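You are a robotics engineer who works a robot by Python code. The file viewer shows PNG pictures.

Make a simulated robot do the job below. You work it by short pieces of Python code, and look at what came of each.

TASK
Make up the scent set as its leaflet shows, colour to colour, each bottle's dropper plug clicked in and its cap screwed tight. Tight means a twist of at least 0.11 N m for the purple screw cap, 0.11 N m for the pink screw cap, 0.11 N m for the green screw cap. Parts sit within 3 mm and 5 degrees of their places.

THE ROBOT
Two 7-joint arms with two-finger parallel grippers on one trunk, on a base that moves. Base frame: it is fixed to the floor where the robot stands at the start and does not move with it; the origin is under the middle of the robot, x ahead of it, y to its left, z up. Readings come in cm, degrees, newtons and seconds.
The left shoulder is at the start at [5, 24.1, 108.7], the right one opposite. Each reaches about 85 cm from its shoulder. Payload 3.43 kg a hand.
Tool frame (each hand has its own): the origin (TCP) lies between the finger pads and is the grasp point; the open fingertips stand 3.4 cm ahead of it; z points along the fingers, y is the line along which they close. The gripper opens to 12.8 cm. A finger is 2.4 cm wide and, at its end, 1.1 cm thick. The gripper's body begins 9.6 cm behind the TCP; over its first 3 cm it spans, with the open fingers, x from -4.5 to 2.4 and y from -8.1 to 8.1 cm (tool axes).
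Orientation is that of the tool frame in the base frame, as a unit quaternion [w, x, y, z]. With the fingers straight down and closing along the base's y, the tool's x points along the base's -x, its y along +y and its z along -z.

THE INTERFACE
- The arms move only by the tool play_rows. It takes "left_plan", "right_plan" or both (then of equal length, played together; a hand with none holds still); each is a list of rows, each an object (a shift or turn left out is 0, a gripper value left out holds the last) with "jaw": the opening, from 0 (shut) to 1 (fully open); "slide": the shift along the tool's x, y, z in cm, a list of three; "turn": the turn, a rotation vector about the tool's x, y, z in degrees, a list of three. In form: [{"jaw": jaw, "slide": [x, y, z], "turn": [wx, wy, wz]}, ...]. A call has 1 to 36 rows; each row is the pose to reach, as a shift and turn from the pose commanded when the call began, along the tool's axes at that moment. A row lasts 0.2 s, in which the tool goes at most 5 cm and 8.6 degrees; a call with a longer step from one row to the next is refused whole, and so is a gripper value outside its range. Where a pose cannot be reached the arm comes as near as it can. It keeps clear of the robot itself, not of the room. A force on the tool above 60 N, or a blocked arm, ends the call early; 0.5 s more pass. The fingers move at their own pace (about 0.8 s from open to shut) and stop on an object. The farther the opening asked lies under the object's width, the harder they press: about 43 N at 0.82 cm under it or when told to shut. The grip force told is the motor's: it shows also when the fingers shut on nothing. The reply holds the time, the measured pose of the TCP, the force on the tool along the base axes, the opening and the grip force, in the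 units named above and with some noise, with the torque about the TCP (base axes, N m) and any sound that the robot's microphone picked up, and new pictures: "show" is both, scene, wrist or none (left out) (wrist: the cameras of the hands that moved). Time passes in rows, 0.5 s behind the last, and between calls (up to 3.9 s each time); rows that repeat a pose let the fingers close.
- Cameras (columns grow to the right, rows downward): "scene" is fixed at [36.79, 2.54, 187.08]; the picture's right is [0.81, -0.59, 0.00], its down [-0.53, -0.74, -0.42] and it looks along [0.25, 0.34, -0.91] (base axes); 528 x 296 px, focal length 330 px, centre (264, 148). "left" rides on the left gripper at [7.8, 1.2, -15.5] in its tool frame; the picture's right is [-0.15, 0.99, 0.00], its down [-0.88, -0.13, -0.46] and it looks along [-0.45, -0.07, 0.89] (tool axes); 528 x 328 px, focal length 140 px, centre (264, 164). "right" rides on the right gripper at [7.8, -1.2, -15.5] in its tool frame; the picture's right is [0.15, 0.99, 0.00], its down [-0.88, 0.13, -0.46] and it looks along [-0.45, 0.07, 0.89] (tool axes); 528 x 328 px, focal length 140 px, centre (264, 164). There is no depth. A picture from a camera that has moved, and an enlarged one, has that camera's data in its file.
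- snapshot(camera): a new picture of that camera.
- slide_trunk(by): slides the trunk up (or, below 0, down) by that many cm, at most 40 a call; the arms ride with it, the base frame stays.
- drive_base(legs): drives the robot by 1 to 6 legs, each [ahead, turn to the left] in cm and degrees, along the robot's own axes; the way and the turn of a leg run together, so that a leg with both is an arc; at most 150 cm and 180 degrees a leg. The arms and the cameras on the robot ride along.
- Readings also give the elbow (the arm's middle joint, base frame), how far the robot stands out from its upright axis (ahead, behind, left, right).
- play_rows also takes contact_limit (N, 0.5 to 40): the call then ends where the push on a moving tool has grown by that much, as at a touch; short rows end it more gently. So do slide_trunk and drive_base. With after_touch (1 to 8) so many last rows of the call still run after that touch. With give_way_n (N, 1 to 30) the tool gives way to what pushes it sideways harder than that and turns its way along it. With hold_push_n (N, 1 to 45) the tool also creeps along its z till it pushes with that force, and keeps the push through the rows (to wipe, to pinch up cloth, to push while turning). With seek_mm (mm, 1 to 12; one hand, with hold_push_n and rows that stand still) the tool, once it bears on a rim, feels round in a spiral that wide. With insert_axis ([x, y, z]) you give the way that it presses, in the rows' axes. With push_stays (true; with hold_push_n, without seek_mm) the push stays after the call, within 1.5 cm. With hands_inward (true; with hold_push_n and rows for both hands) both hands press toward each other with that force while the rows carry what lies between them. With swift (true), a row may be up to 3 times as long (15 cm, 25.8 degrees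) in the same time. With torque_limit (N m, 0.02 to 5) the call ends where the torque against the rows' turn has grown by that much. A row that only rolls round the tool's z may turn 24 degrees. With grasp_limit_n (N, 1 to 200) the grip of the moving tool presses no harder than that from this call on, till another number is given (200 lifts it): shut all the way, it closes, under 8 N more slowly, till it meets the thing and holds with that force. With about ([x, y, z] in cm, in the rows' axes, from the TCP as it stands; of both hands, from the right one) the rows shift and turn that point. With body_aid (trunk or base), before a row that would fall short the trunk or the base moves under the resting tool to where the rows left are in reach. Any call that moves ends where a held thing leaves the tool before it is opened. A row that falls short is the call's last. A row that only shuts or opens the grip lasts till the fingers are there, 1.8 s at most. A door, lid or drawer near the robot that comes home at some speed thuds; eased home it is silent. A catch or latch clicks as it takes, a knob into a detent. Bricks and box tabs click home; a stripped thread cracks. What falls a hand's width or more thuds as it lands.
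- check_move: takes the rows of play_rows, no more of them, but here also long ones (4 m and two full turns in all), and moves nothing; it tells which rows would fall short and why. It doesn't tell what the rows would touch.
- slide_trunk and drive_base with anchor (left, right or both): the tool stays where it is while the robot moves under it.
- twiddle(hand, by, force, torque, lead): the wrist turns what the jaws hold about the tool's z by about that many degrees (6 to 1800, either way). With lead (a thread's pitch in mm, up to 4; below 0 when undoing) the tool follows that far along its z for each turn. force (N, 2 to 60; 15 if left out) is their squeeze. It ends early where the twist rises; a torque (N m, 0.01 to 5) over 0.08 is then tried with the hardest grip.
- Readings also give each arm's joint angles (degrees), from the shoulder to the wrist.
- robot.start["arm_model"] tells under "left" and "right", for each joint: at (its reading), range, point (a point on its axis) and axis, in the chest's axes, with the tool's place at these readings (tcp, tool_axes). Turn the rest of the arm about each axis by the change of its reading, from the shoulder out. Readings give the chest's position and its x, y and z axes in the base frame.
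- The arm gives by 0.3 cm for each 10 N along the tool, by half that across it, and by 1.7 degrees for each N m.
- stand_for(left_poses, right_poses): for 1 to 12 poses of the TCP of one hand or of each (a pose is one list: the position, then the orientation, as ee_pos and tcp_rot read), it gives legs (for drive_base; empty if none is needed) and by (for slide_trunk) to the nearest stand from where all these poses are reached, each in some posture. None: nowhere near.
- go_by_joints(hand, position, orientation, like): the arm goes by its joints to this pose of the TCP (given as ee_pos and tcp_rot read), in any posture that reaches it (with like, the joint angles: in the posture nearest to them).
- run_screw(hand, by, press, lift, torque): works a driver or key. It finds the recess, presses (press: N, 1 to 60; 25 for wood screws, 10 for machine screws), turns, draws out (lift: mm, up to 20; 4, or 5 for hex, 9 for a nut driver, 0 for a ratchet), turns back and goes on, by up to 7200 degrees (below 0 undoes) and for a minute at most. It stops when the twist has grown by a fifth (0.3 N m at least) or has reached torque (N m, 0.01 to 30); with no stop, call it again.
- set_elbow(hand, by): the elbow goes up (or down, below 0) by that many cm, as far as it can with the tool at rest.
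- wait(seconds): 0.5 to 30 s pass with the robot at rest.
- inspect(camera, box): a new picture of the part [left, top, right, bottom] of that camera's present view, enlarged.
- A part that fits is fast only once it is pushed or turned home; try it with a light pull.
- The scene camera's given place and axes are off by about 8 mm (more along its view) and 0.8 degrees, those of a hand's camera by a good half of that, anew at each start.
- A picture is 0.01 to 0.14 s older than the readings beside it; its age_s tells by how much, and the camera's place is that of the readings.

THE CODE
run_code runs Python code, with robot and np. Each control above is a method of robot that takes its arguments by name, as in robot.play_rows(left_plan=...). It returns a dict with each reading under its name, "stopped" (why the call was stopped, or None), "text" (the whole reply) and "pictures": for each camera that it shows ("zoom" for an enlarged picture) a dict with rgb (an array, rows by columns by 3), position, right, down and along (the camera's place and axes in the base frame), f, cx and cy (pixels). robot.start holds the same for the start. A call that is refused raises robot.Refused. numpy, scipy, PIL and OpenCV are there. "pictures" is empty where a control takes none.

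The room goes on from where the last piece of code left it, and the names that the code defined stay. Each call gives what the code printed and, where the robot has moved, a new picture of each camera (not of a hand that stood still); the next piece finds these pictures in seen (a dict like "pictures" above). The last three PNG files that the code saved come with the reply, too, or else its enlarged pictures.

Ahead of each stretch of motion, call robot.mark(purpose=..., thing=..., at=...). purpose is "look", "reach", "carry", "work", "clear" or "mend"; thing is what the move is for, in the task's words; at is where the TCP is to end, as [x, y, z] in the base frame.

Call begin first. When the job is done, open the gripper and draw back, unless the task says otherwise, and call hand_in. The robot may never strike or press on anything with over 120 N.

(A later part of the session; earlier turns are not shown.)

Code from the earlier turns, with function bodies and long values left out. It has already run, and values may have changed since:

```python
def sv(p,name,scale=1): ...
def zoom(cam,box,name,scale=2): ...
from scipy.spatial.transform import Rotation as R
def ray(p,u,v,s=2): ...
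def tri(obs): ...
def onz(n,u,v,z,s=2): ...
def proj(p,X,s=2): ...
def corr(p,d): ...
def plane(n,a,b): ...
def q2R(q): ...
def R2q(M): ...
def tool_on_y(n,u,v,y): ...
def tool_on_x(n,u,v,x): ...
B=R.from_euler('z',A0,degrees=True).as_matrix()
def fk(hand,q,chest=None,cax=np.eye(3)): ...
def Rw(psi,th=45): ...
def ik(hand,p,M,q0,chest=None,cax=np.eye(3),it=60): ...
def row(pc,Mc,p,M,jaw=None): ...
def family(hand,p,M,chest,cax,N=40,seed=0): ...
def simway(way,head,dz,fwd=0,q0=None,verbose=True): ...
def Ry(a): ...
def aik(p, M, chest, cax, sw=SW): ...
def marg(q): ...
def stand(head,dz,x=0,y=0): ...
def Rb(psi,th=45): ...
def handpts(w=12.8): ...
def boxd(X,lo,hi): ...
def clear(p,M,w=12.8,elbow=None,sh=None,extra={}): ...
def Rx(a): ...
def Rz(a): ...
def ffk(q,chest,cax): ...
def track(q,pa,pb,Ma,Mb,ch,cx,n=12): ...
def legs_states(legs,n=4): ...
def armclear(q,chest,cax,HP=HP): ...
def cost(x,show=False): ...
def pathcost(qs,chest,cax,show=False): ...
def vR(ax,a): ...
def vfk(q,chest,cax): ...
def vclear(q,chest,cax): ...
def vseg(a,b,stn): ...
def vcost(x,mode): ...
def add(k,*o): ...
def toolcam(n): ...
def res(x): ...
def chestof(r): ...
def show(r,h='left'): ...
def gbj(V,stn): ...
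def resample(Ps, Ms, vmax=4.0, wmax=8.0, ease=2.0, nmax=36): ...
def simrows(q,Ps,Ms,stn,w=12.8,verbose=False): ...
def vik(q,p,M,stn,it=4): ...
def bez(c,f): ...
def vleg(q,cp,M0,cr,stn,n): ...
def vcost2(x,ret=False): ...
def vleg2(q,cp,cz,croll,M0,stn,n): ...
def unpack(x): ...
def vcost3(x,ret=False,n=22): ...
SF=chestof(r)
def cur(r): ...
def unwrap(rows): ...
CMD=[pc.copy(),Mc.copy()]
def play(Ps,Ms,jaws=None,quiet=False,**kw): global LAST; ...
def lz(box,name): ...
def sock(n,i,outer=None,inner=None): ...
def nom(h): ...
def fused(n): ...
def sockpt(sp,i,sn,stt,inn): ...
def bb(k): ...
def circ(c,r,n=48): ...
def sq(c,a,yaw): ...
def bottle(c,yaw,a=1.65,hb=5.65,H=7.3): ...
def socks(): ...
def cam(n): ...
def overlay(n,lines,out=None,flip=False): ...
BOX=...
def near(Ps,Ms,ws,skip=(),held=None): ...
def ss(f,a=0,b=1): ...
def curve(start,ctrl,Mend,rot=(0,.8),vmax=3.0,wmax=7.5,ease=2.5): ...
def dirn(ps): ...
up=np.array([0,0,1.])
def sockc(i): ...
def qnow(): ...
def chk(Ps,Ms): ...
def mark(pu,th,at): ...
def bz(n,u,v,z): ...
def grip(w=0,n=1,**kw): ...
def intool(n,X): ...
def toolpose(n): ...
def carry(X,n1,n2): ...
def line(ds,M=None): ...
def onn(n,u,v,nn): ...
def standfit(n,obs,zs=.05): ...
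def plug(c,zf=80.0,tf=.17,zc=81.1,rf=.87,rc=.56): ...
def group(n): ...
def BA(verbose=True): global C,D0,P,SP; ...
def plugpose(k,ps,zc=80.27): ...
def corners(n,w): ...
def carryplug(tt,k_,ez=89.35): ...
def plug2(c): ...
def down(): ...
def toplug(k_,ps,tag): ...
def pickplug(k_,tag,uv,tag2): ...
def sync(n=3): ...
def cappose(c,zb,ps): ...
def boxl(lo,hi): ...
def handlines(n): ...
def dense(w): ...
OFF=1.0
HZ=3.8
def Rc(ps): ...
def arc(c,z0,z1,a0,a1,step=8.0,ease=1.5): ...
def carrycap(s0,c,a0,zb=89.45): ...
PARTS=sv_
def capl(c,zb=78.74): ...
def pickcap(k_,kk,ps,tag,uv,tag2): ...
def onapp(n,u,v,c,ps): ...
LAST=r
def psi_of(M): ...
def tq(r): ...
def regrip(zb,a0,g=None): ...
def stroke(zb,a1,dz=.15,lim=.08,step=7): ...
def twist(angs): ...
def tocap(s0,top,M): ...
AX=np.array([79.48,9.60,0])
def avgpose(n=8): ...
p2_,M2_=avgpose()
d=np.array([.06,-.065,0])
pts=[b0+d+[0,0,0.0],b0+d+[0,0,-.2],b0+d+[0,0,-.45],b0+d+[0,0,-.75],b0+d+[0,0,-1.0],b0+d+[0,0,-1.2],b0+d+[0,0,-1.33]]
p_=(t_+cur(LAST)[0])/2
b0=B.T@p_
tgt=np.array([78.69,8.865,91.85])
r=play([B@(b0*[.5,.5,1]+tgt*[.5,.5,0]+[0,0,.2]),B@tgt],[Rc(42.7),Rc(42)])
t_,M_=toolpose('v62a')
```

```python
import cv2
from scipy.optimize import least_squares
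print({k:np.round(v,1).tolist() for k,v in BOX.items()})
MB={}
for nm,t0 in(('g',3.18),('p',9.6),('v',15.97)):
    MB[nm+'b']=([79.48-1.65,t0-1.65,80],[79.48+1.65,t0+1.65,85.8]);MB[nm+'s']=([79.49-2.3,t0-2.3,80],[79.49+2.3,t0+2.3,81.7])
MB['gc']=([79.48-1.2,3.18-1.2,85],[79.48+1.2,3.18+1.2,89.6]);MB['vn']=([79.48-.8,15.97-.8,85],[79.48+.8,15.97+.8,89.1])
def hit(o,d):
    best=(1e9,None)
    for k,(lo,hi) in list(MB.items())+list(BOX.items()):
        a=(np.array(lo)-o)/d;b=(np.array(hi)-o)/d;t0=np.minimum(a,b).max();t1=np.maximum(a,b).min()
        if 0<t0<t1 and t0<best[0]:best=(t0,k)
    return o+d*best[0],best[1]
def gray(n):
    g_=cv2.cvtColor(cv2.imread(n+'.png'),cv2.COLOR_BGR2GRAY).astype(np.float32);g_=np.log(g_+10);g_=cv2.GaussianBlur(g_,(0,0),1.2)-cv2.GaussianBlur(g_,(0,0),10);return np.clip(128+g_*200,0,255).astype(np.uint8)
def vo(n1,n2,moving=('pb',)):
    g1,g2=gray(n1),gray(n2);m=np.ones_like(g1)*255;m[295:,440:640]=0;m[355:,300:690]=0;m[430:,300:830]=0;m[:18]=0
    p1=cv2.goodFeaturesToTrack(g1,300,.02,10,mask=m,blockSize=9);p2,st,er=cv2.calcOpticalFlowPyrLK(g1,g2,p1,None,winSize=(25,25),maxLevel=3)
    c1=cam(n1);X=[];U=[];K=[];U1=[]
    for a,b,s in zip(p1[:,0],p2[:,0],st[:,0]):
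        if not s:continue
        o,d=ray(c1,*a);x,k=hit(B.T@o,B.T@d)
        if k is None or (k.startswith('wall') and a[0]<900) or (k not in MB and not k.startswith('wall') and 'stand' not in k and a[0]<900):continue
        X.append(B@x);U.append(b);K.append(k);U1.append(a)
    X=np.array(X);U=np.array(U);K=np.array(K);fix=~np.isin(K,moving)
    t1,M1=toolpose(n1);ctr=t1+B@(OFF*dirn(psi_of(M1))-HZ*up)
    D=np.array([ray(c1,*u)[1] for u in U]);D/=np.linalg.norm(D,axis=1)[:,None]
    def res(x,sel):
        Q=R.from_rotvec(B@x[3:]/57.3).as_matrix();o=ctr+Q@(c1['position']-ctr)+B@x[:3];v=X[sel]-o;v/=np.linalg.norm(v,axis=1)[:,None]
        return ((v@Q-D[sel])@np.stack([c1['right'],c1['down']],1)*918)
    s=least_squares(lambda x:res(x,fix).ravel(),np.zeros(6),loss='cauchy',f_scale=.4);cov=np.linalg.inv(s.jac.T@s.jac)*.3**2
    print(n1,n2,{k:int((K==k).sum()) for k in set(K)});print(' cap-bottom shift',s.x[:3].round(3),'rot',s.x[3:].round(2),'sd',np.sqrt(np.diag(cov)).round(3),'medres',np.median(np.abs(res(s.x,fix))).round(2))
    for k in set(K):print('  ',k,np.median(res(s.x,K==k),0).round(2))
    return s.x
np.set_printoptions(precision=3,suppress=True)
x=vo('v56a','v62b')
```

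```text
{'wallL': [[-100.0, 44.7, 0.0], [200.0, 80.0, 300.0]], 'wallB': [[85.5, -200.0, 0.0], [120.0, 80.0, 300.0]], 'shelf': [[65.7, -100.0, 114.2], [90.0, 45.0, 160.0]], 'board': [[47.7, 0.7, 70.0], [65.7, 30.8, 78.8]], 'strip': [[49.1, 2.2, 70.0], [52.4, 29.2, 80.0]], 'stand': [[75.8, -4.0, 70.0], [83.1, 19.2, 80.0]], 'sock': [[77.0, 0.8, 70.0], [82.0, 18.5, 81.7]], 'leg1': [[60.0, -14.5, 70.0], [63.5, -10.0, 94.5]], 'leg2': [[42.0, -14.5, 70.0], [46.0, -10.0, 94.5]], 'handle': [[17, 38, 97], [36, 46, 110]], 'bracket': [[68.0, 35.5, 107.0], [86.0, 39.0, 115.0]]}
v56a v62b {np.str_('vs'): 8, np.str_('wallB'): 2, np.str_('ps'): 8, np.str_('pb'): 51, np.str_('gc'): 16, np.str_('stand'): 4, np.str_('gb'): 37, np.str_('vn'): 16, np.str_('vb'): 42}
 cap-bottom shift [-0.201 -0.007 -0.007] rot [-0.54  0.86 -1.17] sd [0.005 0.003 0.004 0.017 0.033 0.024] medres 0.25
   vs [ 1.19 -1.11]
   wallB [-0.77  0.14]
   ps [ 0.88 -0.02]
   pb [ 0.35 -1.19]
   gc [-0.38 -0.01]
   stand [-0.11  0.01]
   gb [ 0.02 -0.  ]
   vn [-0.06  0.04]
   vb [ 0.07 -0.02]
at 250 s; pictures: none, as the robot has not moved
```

```python
t_,M_=toolpose('v62a');CMD[:]=[(t_+cur(LAST)[0])/2,R.from_matrix(np.array([M_,cur(LAST)[1]])).mean().as_matrix()]
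Ps,Ms=line([[.10,.01,.15]]);r=play(Ps,Ms);lz([208,85,318,185],'v63b');lz([235,112,295,172],'v63a');x=vo('v56a','v63b')
```

```text
stopped: None | clock 250.8
 pos [78.733  8.868 91.67 ] psi 41.0 tilt 49.5 F [-0.436  0.97  -0.2  ] T [ 0.003  0.01  -0.02 ] w 2.67 g 12.1
 q [35.4, 5.5, -1.9, 76.8, -33.7, -81.6, 51.5] elbow [38.  5. 98.] chest z 121.69
 extra {"left joints allow a turn about the tool's z of": [270.0, -130.0]}
 meas-cmd [ 0.038 -0.048 -0.007] [ 0.007 -0.154  0.03 ]
v56a v63b {np.str_('vs'): 8, np.str_('wallB'): 2, np.str_('ps'): 8, np.str_('pb'): 51, np.str_('gc'): 16, np.str_('stand'): 4, np.str_('gb'): 37, np.str_('vn'): 16, np.str_('vb'): 42}
 cap-bottom shift [-0.058 -0.008  0.128] rot [-0.53  0.79 -1.14] sd [0.005 0.003 0.004 0.019 0.035 0.024] medres 0.23
   vs [ 0.04 -0.4 ]
   wallB [-1.08 -0.08]
   ps [ 0.49 -0.43]
   pb [ 0.4  -1.43]
   gc [-0.13 -0.1 ]
   stand [-0.11 -0.04]
   gb [0.02 0.01]
   vn [-0.16 -0.22]
   vb [0.1  0.04]
at 251 s; pictures: scene, v63b.png, v63a.png
```

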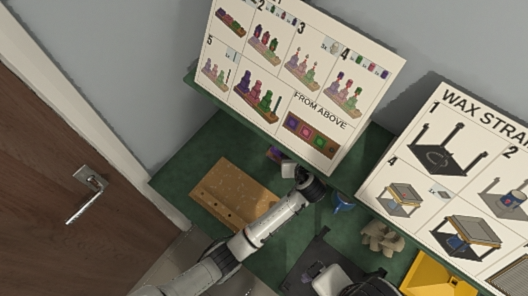

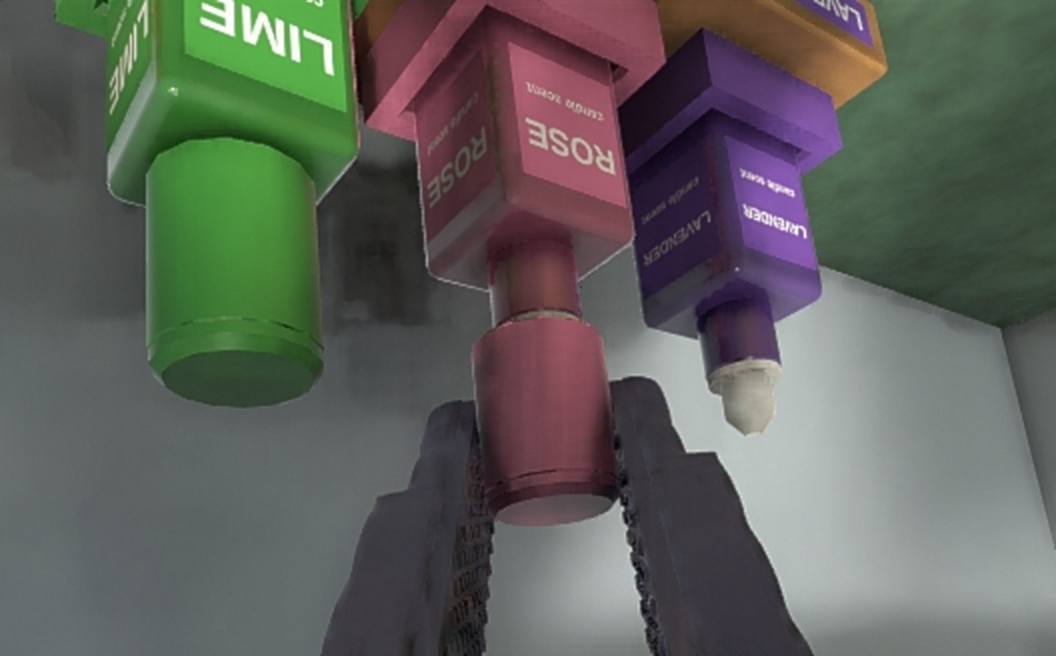

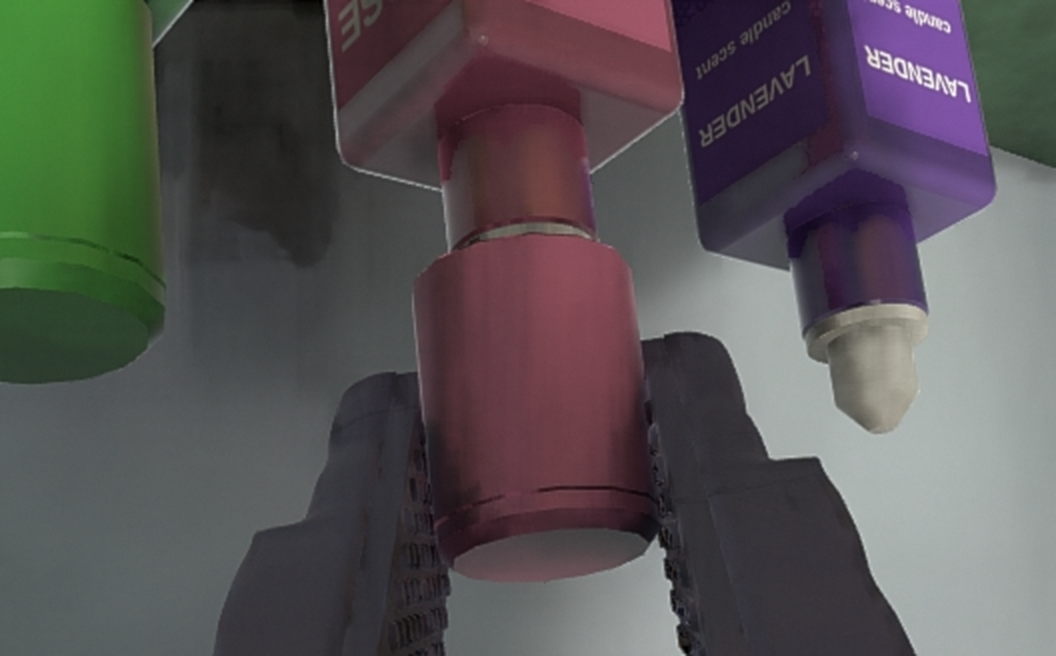

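```python
mark('carry','pink screw cap',cappose(AX,86.5,41))
Ps,Ms=line([[-.035,0,-z] for z in(.08,.22,.42,.68,.95,1.15,1.3)]);r=play(Ps,Ms,contact_limit=5);lz([208,85,318,185],'v64b');lz([235,112,295,172],'v64a');x=vo('v56a','v64b')
```

```text
stopped: stopped in row 6 (left hand): the force on the tool changed by as much as was asked; the commanded pose now lies on the row's line, as far along as the tool got | clock 252.6
 pos [78.735  8.773 91.29 ] psi 41.0 tilt 49.8 F [-0.412  0.021  2.6  ] T [0.054 0.005 0.03 ] w 2.67 g 11.7
 q [34.9, 5.4, -2.0, 76.6, -34.2, -80.9, 52.2] elbow [37.  4. 97.] chest z 121.69
 extra {"left joints allow a turn about the tool's z of": [270.0, -130.0], 'stopped in row 6 (left hand)': "the force on the tool changed by as much as was asked; the commanded pose now lies on the row's line, as far along as the tool got"}
 meas-cmd [0. 0. 0.] [0. 0. 0.]
v56a v64b {np.str_('vs'): 8, np.str_('wallB'): 2, np.str_('ps'): 8, np.str_('pb'): 51, np.str_('gc'): 16, np.str_('stand'): 4, np.str_('gb'): 37, np.str_('vn'): 16, np.str_('vb'): 42}
 cap-bottom shift [-0.104 -0.041 -0.224] rot [-0.31  0.39 -1.13] sd [0.005 0.003 0.004 0.019 0.035 0.025] medres 0.25
   vs [ 1.94 -0.22]
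   wallB [-0.64  0.08]
   ps [1.03 0.02]
   pb [ 0.38 -1.14]
   gc [-0.15 -0.04]
   stand [ 0.   -0.08]
   gb [ 0.03 -0.02]
   vn [-0.19  0.38]
   vb [ 0.04 -0.06]
at 253 s; pictures: scene, left, v64b.png, v64a.png
```

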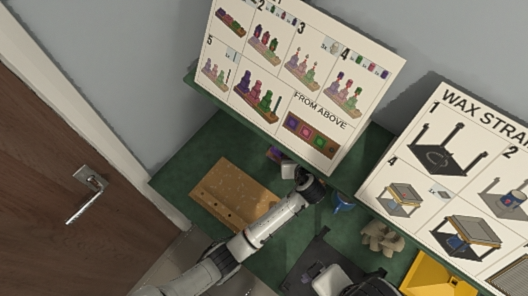

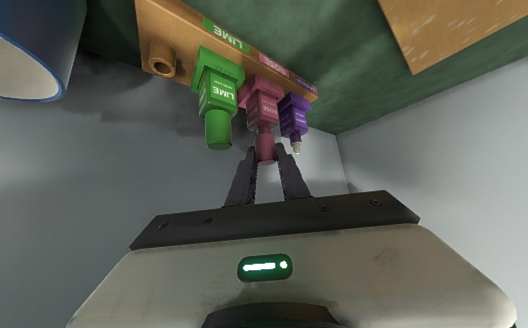

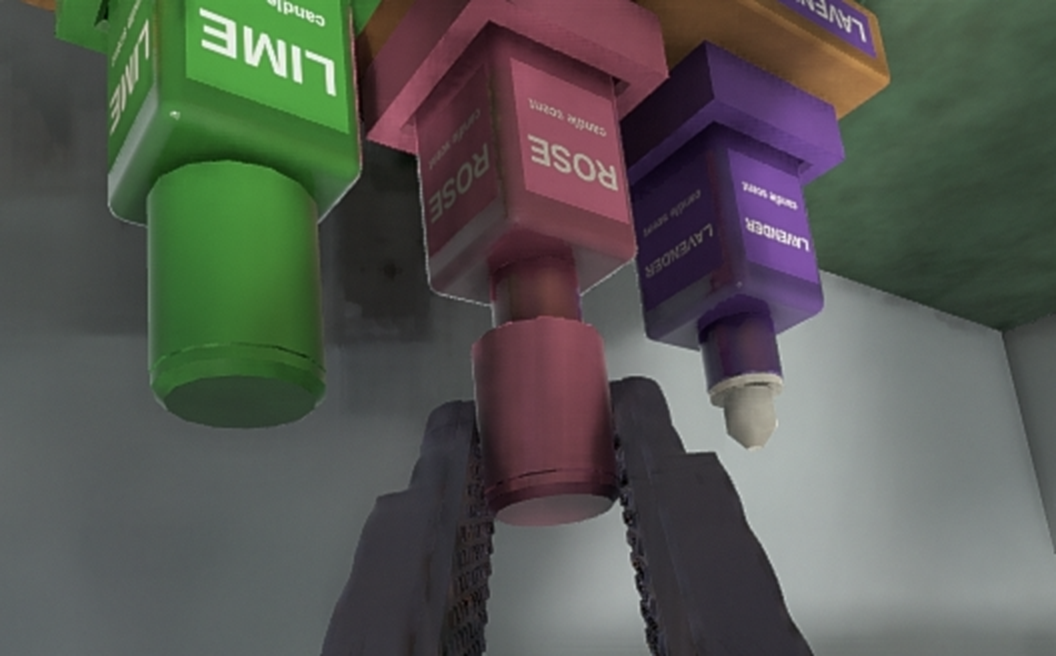

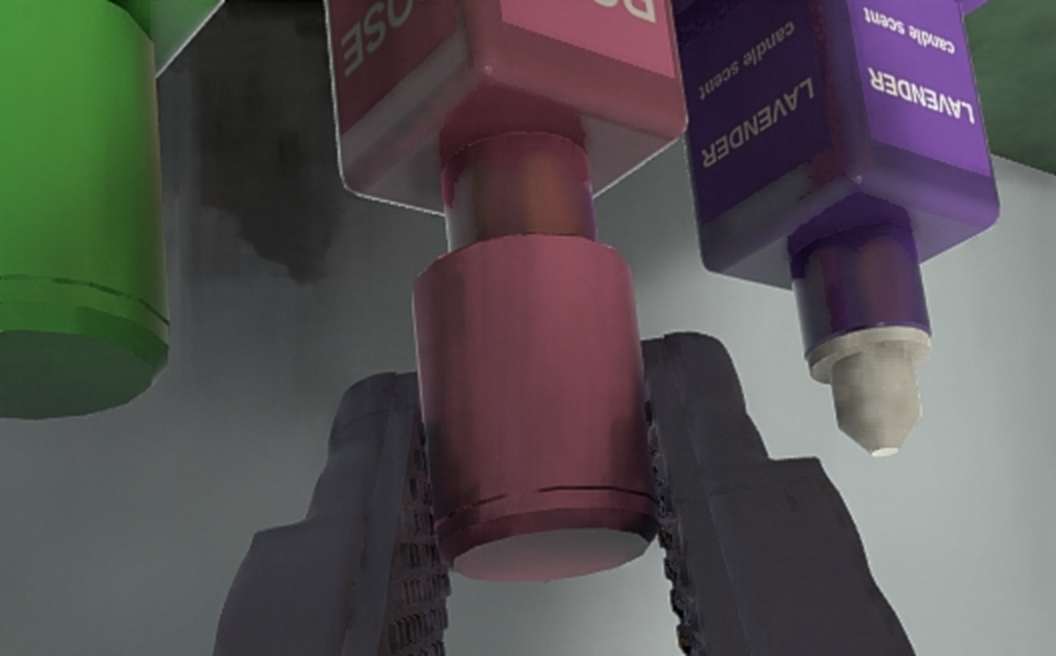

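```python
t_,M_=toolpose('v64a');CMD[:]=[(t_+cur(LAST)[0])/2,R.from_matrix(np.array([M_,cur(LAST)[1]])).mean().as_matrix()]
b0=B.T@CMD[0];a=psi_of(CMD[1]);print(b0,a,b0+OFF*dirn(a))
AX=np.array([79.47,9.52,0]);zb=b0[2]-HZ
mark('work','pink screw cap',cappose(AX,86.1,0))
Ps,Ms=arc(AX,zb,zb,a,-58,step=7)
try:
    r=play(Ps,Ms,hold_push_n=5,insert_axis=down(),torque_limit=.1);print(tq(r));lz([208,85,318,185],'v65b')
except robot.Refused as e:print('refused',e)
```

```text
[78.798  8.816 91.377] 40.969064183600274 [79.553  9.471 91.377]
stopped: None | clock 256.2
 pos [78.946 10.487 90.38 ] psi -58.4 tilt 50.5 F [-1.278 -0.76   4.3  ] T [-0.042  0.034  0.03 ] w 2.67 g 12.8
 q [40.7, 38.0, -1.3, 48.9, 75.9, -75.8, -70.4] elbow [ 40.  21. 104.] chest z 121.69
 extra {"left joints allow a turn about the tool's z of": [100.0, -250.0]}
 meas-cmd [0. 0. 0.] [0. 0. 0.]
0.045
at 256 s; pictures: scene, left, v65b.png
```

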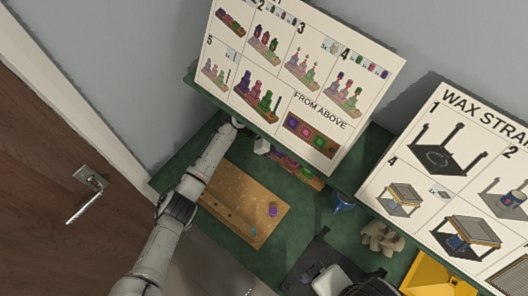

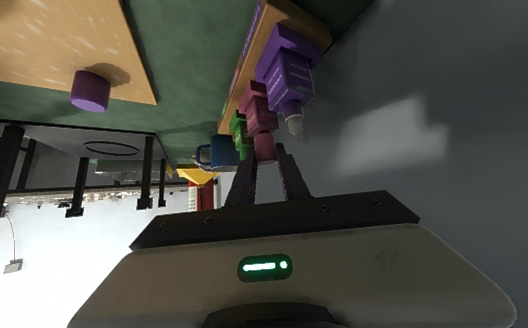

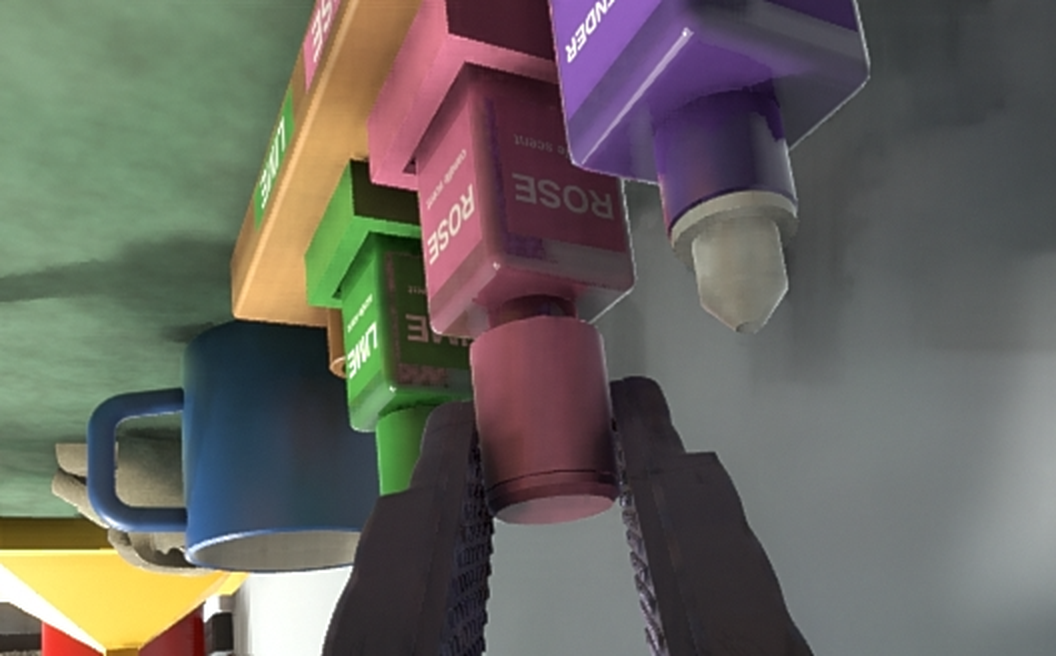

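```python
t_,M_=toolpose('v65b');p_=(t_+cur(LAST)[0])/2;print(B.T@p_, B.T@Ps[-1])
# sideways the command is the planned one; only the height crept
CMD[:]=[B@np.array([*(B.T@p_)[:2],90.15]),Rc(-58.2)]
AX=np.array([79.48,9.58,0])
r=regrip(86.55,50);lz([208,85,318,185],'v66b');t_,M_=toolpose('v66b');print(B.T@t_,psi_of(M_),B.T@CMD[0],np.degrees(B.T@R.from_matrix(M_@CMD[1].T).as_rotvec()),np.degrees(B.T@R.from_matrix(cur(r)[1]@CMD[1].T).as_rotvec()))
```

```text
[78.989 10.443 90.441] [78.94  10.368 91.377]
regrip None w 2.73 g 11.5 F [-0.999 -0.531 -0.3  ] T -0.014 pos [78.722  8.787 90.297] None
[78.756  8.749 90.309] 50.17678167965553 [78.837  8.814 90.35 ] [ 0.181  0.231 -0.069] [ 0.17   0.265 -0.046]
at 262 s; pictures: scene, left, v66b.png
```

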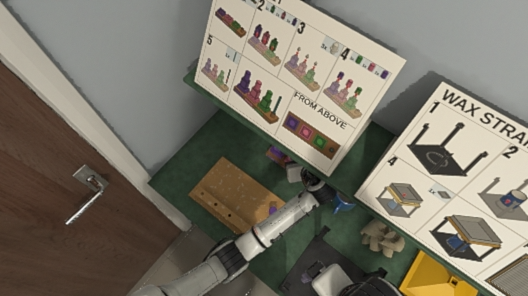

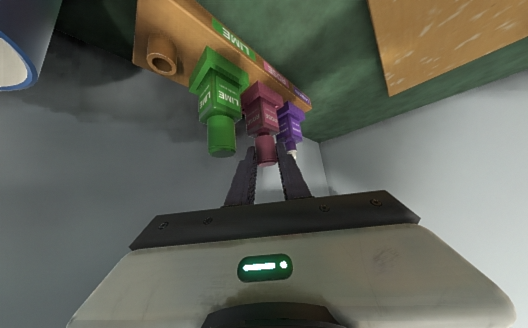

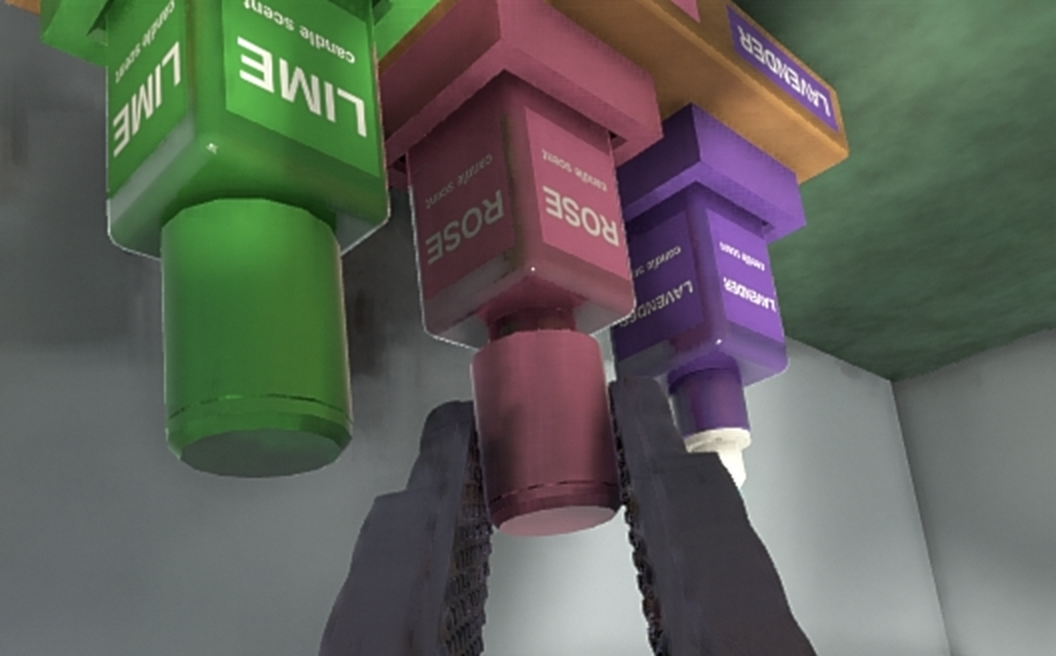

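```python
CMD[0]=CMD[0]+B@np.array([-.07,-.03,-.03])
zb=86.53;tot=99
r=stroke(zb,-58);tot+=108
if not r['stopped']:
    zb=86.52;r=regrip(zb,50);r=stroke(zb,-58);tot+=108
lz([208,85,318,185],'v67b');print(tot)
```

```text
stopped: None | clock 265.6
 pos [79.063 10.461 90.19 ] psi -58.1 tilt 49.9 F [0.423 2.067 2.   ] T [ 0.06  -0.112  0.01 ] w 2.73 g 10.6
 q [40.3, 38.6, -2.9, 49.7, 76.7, -74.8, -69.4] elbow [ 40.  21. 104.] chest z 121.69
 extra {"left joints allow a turn about the tool's z of": [100.0, -250.0]}
 meas-cmd [0.085 0.012 0.056] [-0.026  0.183  0.134]
axis torque -0.005
regrip None w 2.64 g 12.2 F [-0.757 -0.082  0.7  ] T 0.015 pos [78.935  8.847 90.388] None
stopped: None | clock 274.2
 pos [78.9   10.302 90.28 ] psi -58.6 tilt 50.2 F [ 1.376 -0.63   4.4  ] T [ 0.062 -0.071  0.01 ] w 2.64 g 11.6
 q [41.1, 39.4, -5.1, 48.4, 79.1, -74.4, -70.1] elbow [ 40.  21. 105.] chest z 121.7
 extra {"left joints allow a turn about the tool's z of": [100.0, -240.0]}
 meas-cmd [ 0.013 -0.09   0.118] [-0.455  0.313 -0.261]
axis torque 0.002
315
at 274 s; pictures: scene, left, v67b.png
```

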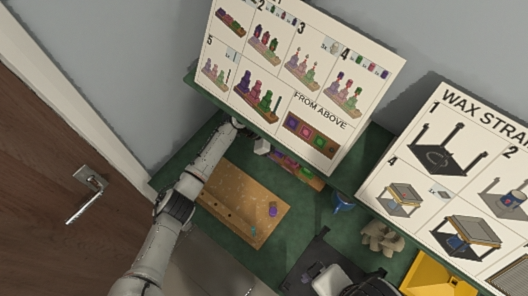

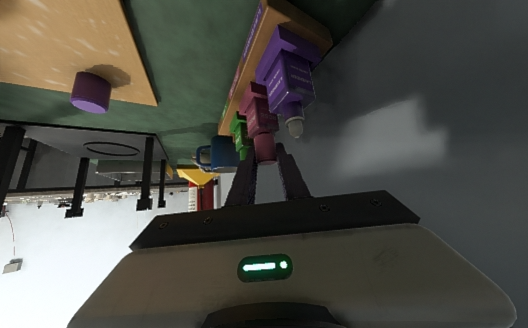

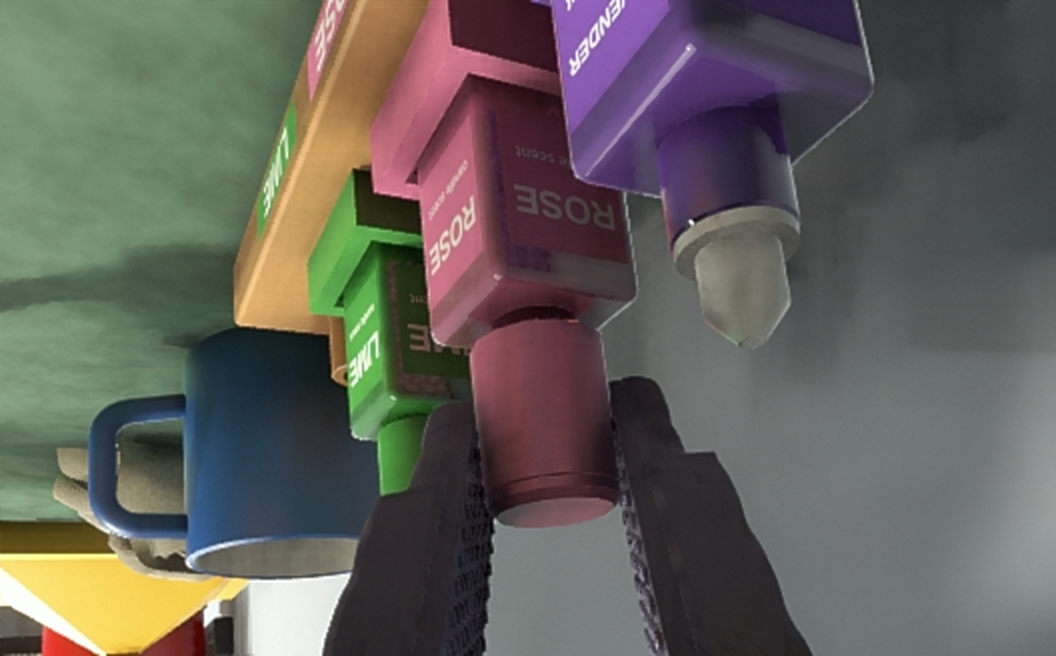

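```python
for zb in(86.43,86.34,86.25):
    r=regrip(zb,50)
    if r['stopped'] or not 2.5<r['left_grip_width']<2.9:break
    r=stroke(zb,-58,dz=.12)
    if r['stopped']:break
    tot+=108
lz([208,85,318,185],'v68b');print(tot)
```

```text
regrip None w 2.71 g 12.0 F [ 0.691  0.207 -0.1  ] T -0.036 pos [78.905  8.792 90.196] None
stopped: None | clock 283.1
 pos [78.95  10.433 90.1  ] psi -58.0 tilt 50.0 F [1.286 0.443 3.1  ] T [ 0.024 -0.091  0.01 ] w 2.71 g 11.5
 q [40.6, 40.0, -6.4, 49.1, 80.2, -73.2, -69.6] elbow [ 40.  21. 105.] chest z 121.71
 extra {"left joints allow a turn about the tool's z of": [100.0, -240.0]}
 meas-cmd [ 0.034 -0.019  0.016] [-0.177  0.146  0.146]
axis torque -0.003
regrip None w 2.7 g 11.2 F [0.786 0.178 0.4  ] T -0.005 pos [78.881  8.824 90.066] None
stopped: None | clock 291.8
 pos [78.852 10.421 90.05 ] psi -58.5 tilt 50.4 F [-0.582  0.492  5.2  ] T [ 0.092 -0.007  0.07 ] w 2.69 g 12.2
 q [41.1, 40.9, -8.6, 48.2, 82.7, -72.5, -70.4] elbow [ 40.  22. 105.] chest z 121.72
 extra {"left joints allow a turn about the tool's z of": [100.0, -240.0]}
 meas-cmd [-0.012  0.026  0.068] [-0.496  0.012 -0.26 ]
axis torque 0.072
regrip None w 2.68 g 10.5 F [ 0.728 -0.013 -1.1  ] T -0.004 pos [78.907  8.763 89.989] None
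stopped: None | clock 300.7
 pos [79.016 10.444 89.95 ] psi -58.6 tilt 50.0 F [0.882 0.149 3.3  ] T [ 0.002 -0.095 -0.01 ] w 2.64 g 12.5
 q [41.6, 41.7, -10.9, 48.0, 84.3, -71.8, -70.0] elbow [ 40.  22. 105.] chest z 121.69
 extra {"left joints allow a turn about the tool's z of": [100.0, -240.0]}
 meas-cmd [0.084 0.032 0.078] [-0.239  0.382 -0.238]
axis torque -0.018
639
at 301 s; pictures: scene, v68b.png
```

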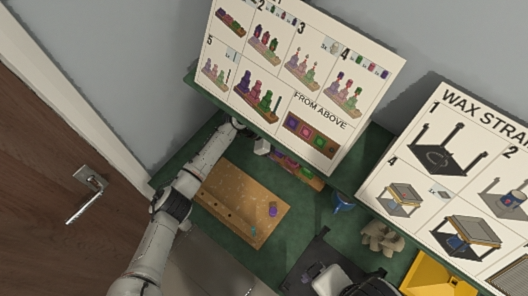

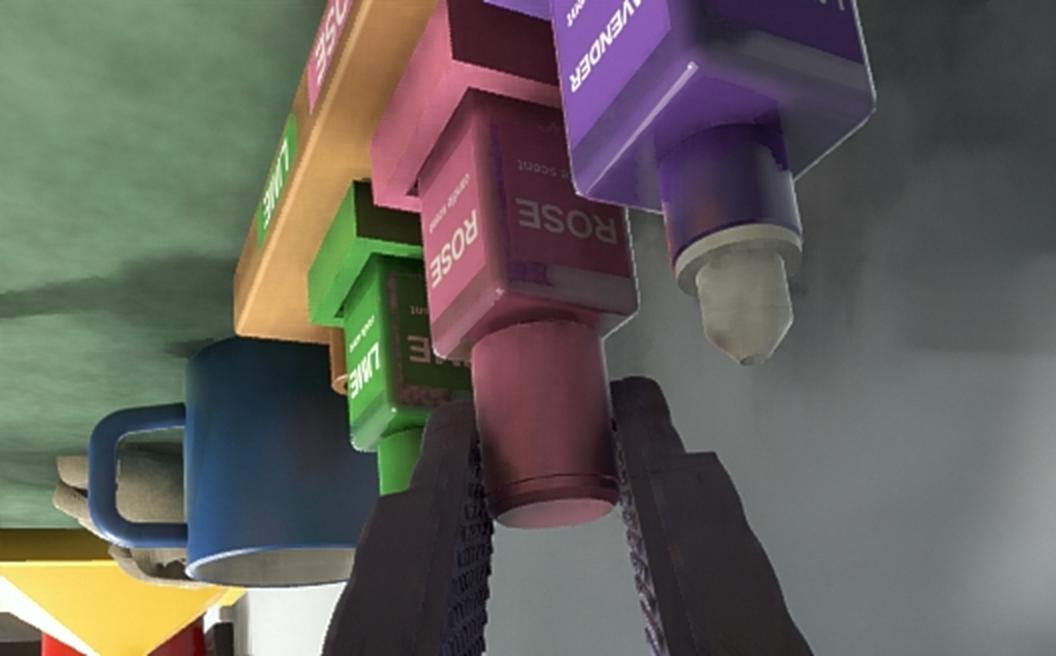

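```python
zb=86.17;r=regrip(zb,50)
r=stroke(zb,-58,dz=.12,lim=.1,step=4.5)
if not r['stopped']:
    tot+=108;zb=86.08;r=regrip(zb,50);r=stroke(zb,-40,dz=.1,lim=.12,step=2.8)
lz([208,85,318,185],'v69b');print(tot,r.get('heard'))
```

```text
regrip None w 2.75 g 12.0 F [ 0.308  0.324 -0.8  ] T -0.02 pos [78.87   8.805 89.958] None
stopped: stopped in row 25 (left hand): the torque grew by the amount asked; the commanded pose is now the measured one | clock 311.1
 pos [78.803 10.363 89.88 ] psi -57.5 tilt 50.3 F [1.315 0.539 0.6  ] T [ 0.058 -0.049 -0.02 ] w 2.74 g 11.7
 q [40.4, 42.6, -12.2, 49.8, 85.7, -69.9, -68.6] elbow [ 39.  22. 105.] chest z 121.71
 extra {"left joints allow a turn about the tool's z of": [100.0, -240.0], 'stopped in row 25 (left hand)': 'the torque grew by the amount asked; the commanded pose is now the measured one'}
 meas-cmd [0. 0. 0.] [0. 0. 0.]
axis torque -0.034
639 None
at 311 s; pictures: scene, v69b.png
```

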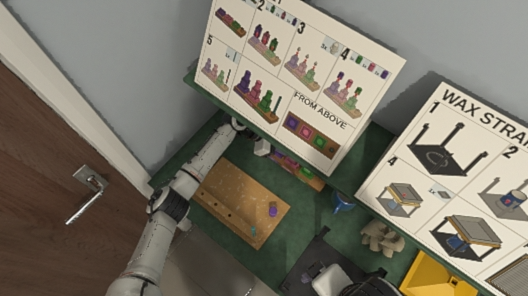

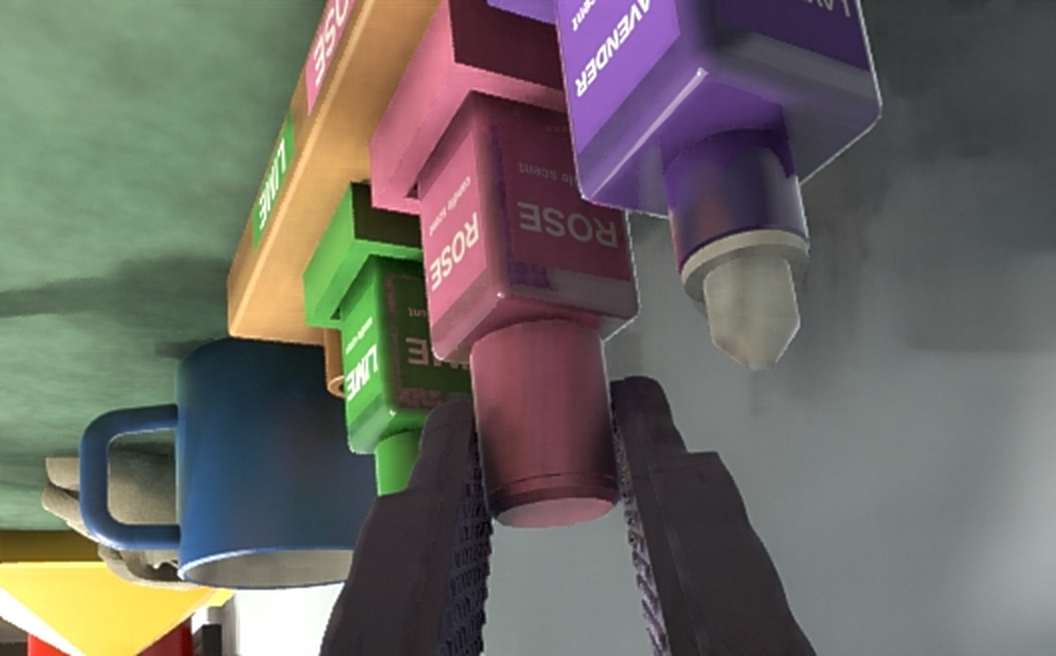

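```python
for a1 in(-58,-61,-64,-67):
    P2,M2=arc(AX,86.05,86.05,-57.5,a1,step=3);simrows(qnow(),P2,M2,SF,2.7);near(P2,M2,2.7,skip=('pc','pb','p2'))
```

```text
sim: rows 1 worst (1.8, 'wallB') joint margin 45 err 0.0 end q [ 41.  43. -12.  49.  86. -70. -69.] elbow [ 39.  22. 105.]
near: [('gc', 1.69), ('p1', 1.85), ('gb', 2.38), ('p3', 2.54), ('wallB', 2.54), ('vb', 2.8), ('sock', 4.94)]
sim: rows 3 worst (1.4, 'wallB') joint margin 42 err 0.0 end q [ 44.  42. -13.  44.  86. -73. -74.] elbow [ 41.  22. 106.]
near: [('gc', 1.7), ('p1', 1.87), ('gb', 2.39), ('wallB', 2.55), ('p3', 2.55), ('vb', 2.81), ('sock', 4.94)]
sim: rows 4 worst (0.9, 'wallB') joint margin 36 err 0.0 end q [ 48.  41. -14.  38.  86. -76. -80.] elbow [ 42.  21. 107.]
near: [('gc', 1.71), ('p1', 1.88), ('gb', 2.4), ('wallB', 2.55), ('p3', 2.55), ('vb', 2.82), ('bracket', 4.8)]
sim: rows 5 worst (0.5, 'wallB') joint margin 28 err 0.0 end q [ 53.  39. -16.  30.  86. -79. -86.] elbow [ 43.  20. 109.]
near: [('gc', 1.71), ('p1', 1.88), ('wallB', 2.24), ('gb', 2.4), ('p3', 2.56), ('vb', 2.82), ('bracket', 4.41)]
at 311 s; pictures: none, as the robot has not moved
```

```python
r=twist([-1,-2,-2.6]);a=-2.6
while tq(r)<.15 and a>-4.5 and not r['stopped']:
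    r=twist([-.5,-1.0]);a-=1
print(a,r.get('heard'));lz([208,85,318,185],'v70b')
```

```text
stopped: None | clock 311.9
 pos [78.866 10.396 89.88 ] psi -59.9 tilt 50.2 F [-0.359 -0.831  0.4  ] T [-0.003 -0.01   0.19 ] w 2.74 g 12.3
 q [43.1, 41.9, -12.8, 45.7, 86.0, -72.2, -72.3] elbow [ 40.  22. 106.] chest z 121.71
 extra {"left joints allow a turn about the tool's z of": [100.0, -240.0]}
 meas-cmd [ 0.014 -0.004  0.007] [-0.025  0.171  0.369]
axis torque 0.197
-2.6 None
at 312 s; pictures: scene, v70b.png
```

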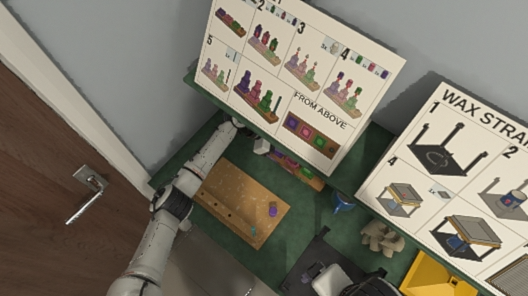

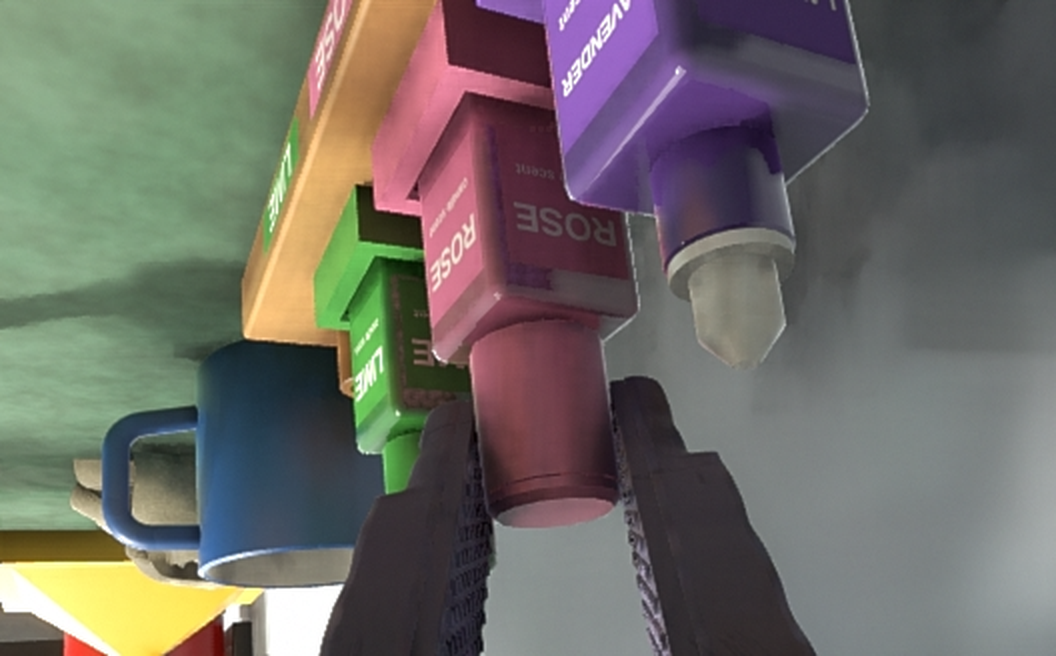

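```python
r=robot.wait(seconds=1);print(B.T@np.array(r['left_mean force']) if 'left_mean force' in r else r['left_ft_force'],B.T@np.array(r['left_torque']),tq(r),r.get('heard'))
PARTS['pc']=['cyl',np.array([79.48,9.58,89.6]),1.37]
k_='vc';
for ps in(-72,-65,-60,-55):
    g=cappose(PARTS[k_][1],78.8,ps);Ps,Ms=tocap(CMD,g+3.3*up,Rc(ps));print(ps,len(Ps))
    P2,M2=[B@(g+f*up) for f in(2,1,0)],[Rc(ps)]*3
    near(Ps+P2,Ms+M2,[3.6]*4+[3.9]*(len(Ps)-1));q_=simrows(qnow(),Ps+P2,Ms+M2,SF,3.9)
    P3,M3,e=carrycap([P2[-1],M2[-1]],bb('vtip'),50,89.55);near(P3,M3,2.7,skip=('vc',));q_=simrows(q_,P3,M3,SF,2.7)
```

```text
[-1.345 -1.116  0.17 ] [-0.027  0.05   0.18 ] 0.197 None
-72 12
near: [('pc', 0.39), ('vc', 0.55), ('board', 0.64), ('pb', 0.84), ('p2', 1.14), ('shelf', 1.47), ('gc', 1.93)]
sim: rows 15 worst (1.2, 'shelf') joint margin 40 err 0.0 end q [ -2.  47.  -0.  90.  93. -64. -70.] elbow [ 25.  28. 101.]
near: [('p1', 1.26), ('shelf', 1.39), ('board', 1.52), ('wallB', 2.46), ('vb', 2.71), ('pc', 3.09), ('stick', 3.66)]
sim: rows 19 worst (1.2, 'shelf') joint margin 24 err 0.0 end q [ 39.  17.  -9.  74. -26. -88.  60.] elbow [ 40.  10. 100.]
-65 12
near: [('pc', 0.39), ('vc', 0.55), ('board', 0.64), ('pb', 0.84), ('p2', 1.14), ('shelf', 1.47), ('gc', 1.93)]
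sim: rows 15 worst (1.2, 'shelf') joint margin 40 err 0.0 end q [ -8.  47.   2.  95.  90. -57. -62.] elbow [ 23.  29. 101.]
near: [('p1', 1.26), ('shelf', 1.39), ('board', 1.53), ('wallB', 2.46), ('stick', 2.64), ('vb', 2.71), ('pc', 3.1)]
sim: rows 18 worst (1.2, 'shelf') joint margin 24 err 0.0 end q [ 39.  16.  -8.  74. -26. -88.  60.] elbow [40. 10. 99.]
-60 12
near: [('pc', 0.39), ('vc', 0.55), ('board', 0.64), ('pb', 0.84), ('p2', 1.14), ('shelf', 1.47), ('stick', 1.49)]
sim: rows 15 worst (1.2, 'shelf') joint margin 40 err 0.0 end q [-11.  47.   3.  99.  86. -52. -55.] elbow [ 22.  29. 101.]
near: [('p1', 1.26), ('shelf', 1.39), ('board', 1.5), ('stick', 1.98), ('wallB', 2.46), ('vb', 2.71), ('pc', 3.13)]
sim: rows 18 worst (1.2, 'shelf') joint margin 24 err 0.0 end q [ 39.  16.  -7.  74. -27. -88.  60.] elbow [40.  9. 99.]
-55 12
near: [('pc', 0.39), ('vc', 0.55), ('board', 0.64), ('stick', 0.8), ('pb', 0.84), ('p2', 1.14), ('shelf', 1.47)]
sim: rows 15 worst (1.1, 'stick') joint margin 37 err 0.0 end q [-14.  47.   3. 102.  81. -47. -48.] elbow [ 21.  30. 101.]
near: [('p1', 1.26), ('shelf', 1.39), ('board', 1.52), ('stick', 1.56), ('wallB', 2.46), ('vb', 2.71), ('pc', 3.14)]
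sim: rows 17 worst (1.0, 'stick') joint margin 24 err 0.0 end q [ 38.  15.  -7.  74. -27. -88.  59.] elbow [40.  9. 99.]
at 313 s; pictures: scene
```

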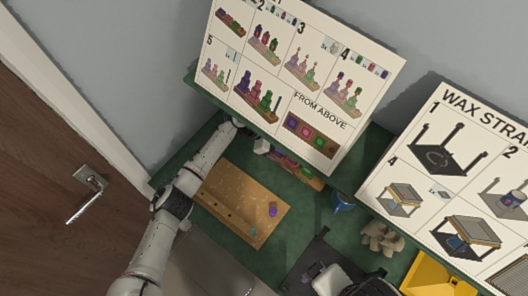

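```python
mark('clear','pink screw cap',B.T@CMD[0]);r=grip(3.6);sync(1)
k_='vc';ps=-65;g=cappose(PARTS[k_][1],78.8,ps);Ps,Ms=tocap(CMD,g+3.3*up,Rc(ps));chk(Ps,Ms)
mark('reach','purple screw cap',g); r=play(Ps,Ms,[3.6]*4+[3.9]*(len(Ps)-4)); sync(1); lz([213,95,313,175],'v71a'); overlay('v71a',capl(PARTS['vc'][1],78.8)+corners('v71a',r['left_grip_width']),flip=False)
```

```text
stopped: None | clock 313.4
 pos [78.959 10.566 89.89 ] psi -60.1 tilt 50.2 F [ 0.133 -0.25   0.4  ] T [0.006 0.019 0.02 ] w 3.63 g 0.1
 q [43.7, 41.8, -12.9, 44.8, 86.0, -72.6, -73.0] elbow [ 40.  22. 106.] chest z 121.71
 extra {'left_mean force': [-0.68, -0.94, -0.59], 'right_mean force': [-0.04, 0.13, -0.13], "left joints allow a turn about the tool's z of": [100.0, -240.0]}
 meas-cmd [0.099 0.133 0.022] [-0.047  0.155  0.08 ]
check: every row is in reach
stopped: None | clock 316.3
 pos [59.678  4.823 85.68 ] psi -64.9 tilt 49.9 F [-0.398  0.749  0.1  ] T [-0.048  0.015  0.04 ] w 3.92 g 0.1
 q [-8.6, 50.0, 4.2, 99.9, 89.8, -58.2, -56.8] elbow [ 23.  30. 102.] chest z 121.69
 extra {"left joints allow a turn about the tool's z of": [110.0, -230.0]}
 meas-cmd [-0.103 -0.142 -0.149] [ 0.105 -0.03   0.007]
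at 316 s; pictures: scene, left, v71a.png, v71a_o.png
```

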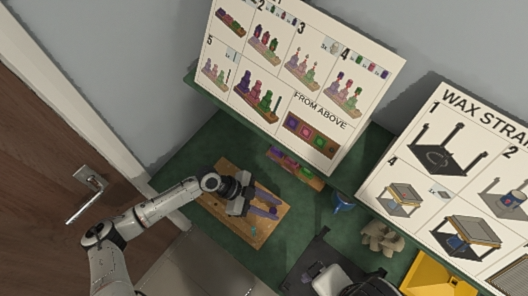

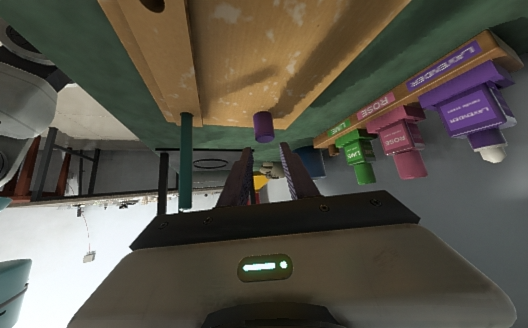

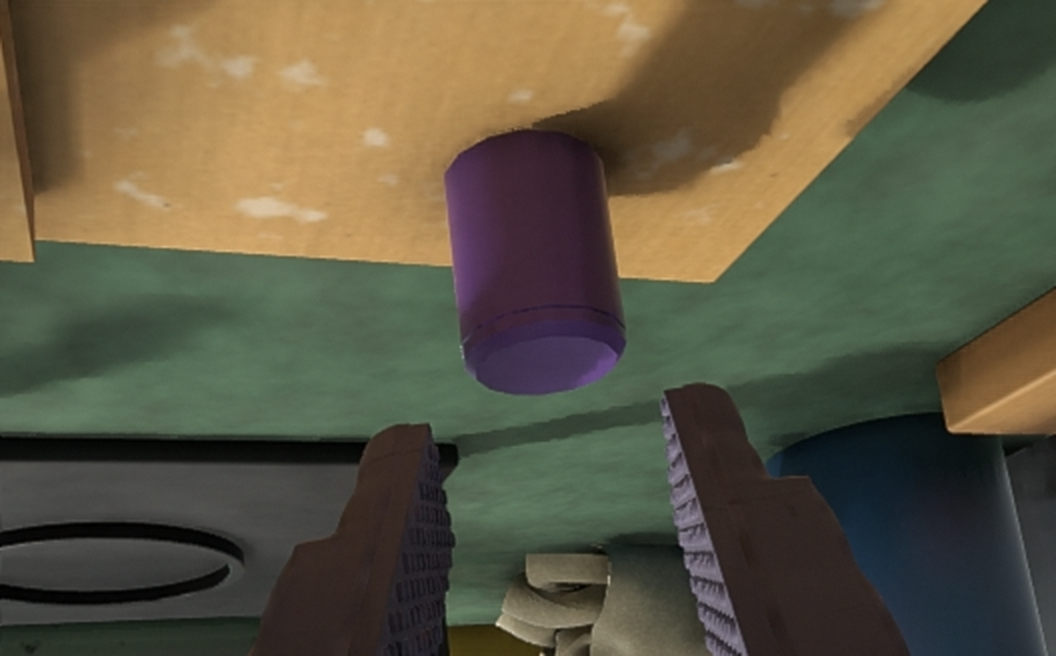

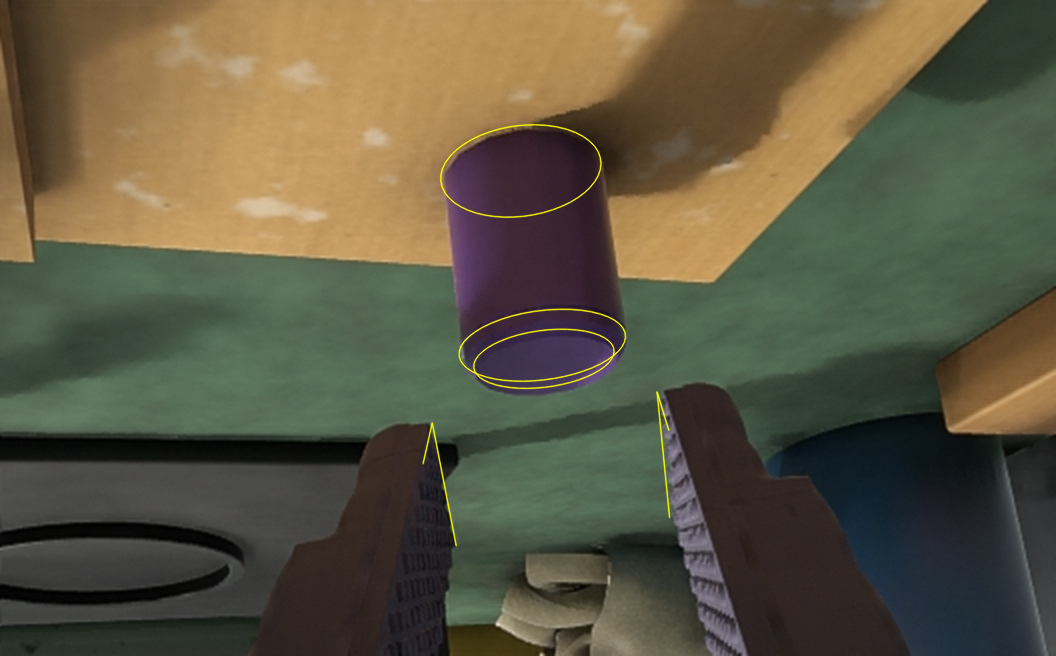

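```python
def tri_(obs):
    A=np.zeros((3,3));b=np.zeros(3);L=[]
    for n_,u,v in obs:
        o,d=ray(cam(n_),u,v);o=B.T@o;d=B.T@d;P=np.eye(3)-np.outer(d,d);A+=P;b+=P@o;L.append((o,P))
    X=np.linalg.solve(A,b);print(X,'res',[round(float(np.linalg.norm(P@(X-o))),2) for o,P in L]);return X
vtop=tri_([('v71a',546.5,365),('v52a',250,540),('v53a',252,517)])
vt=tri_([('v65b',746,328),('v67b',745,343),('v68b',746,359),('v69b',759,365),('v70b',741,365),('v57a',879,437),('v59a',864,435),('v60a',873,441),('v62a',876,440),('v63a',880,429),('v64a',883,452),('v55a',838,328)])
lz([150,100,230,220],'v71s')
```

```text
[60.272  4.113 82.371] res [0.02, 0.03, 0.05]
[79.376 15.864 89.199] res [0.06, 0.1, 0.04, 0.02, 0.03, 0.05, 0.04, 0.04, 0.02, 0.05, 0.05, 0.03]
at 316 s; pictures: v71s.png
```

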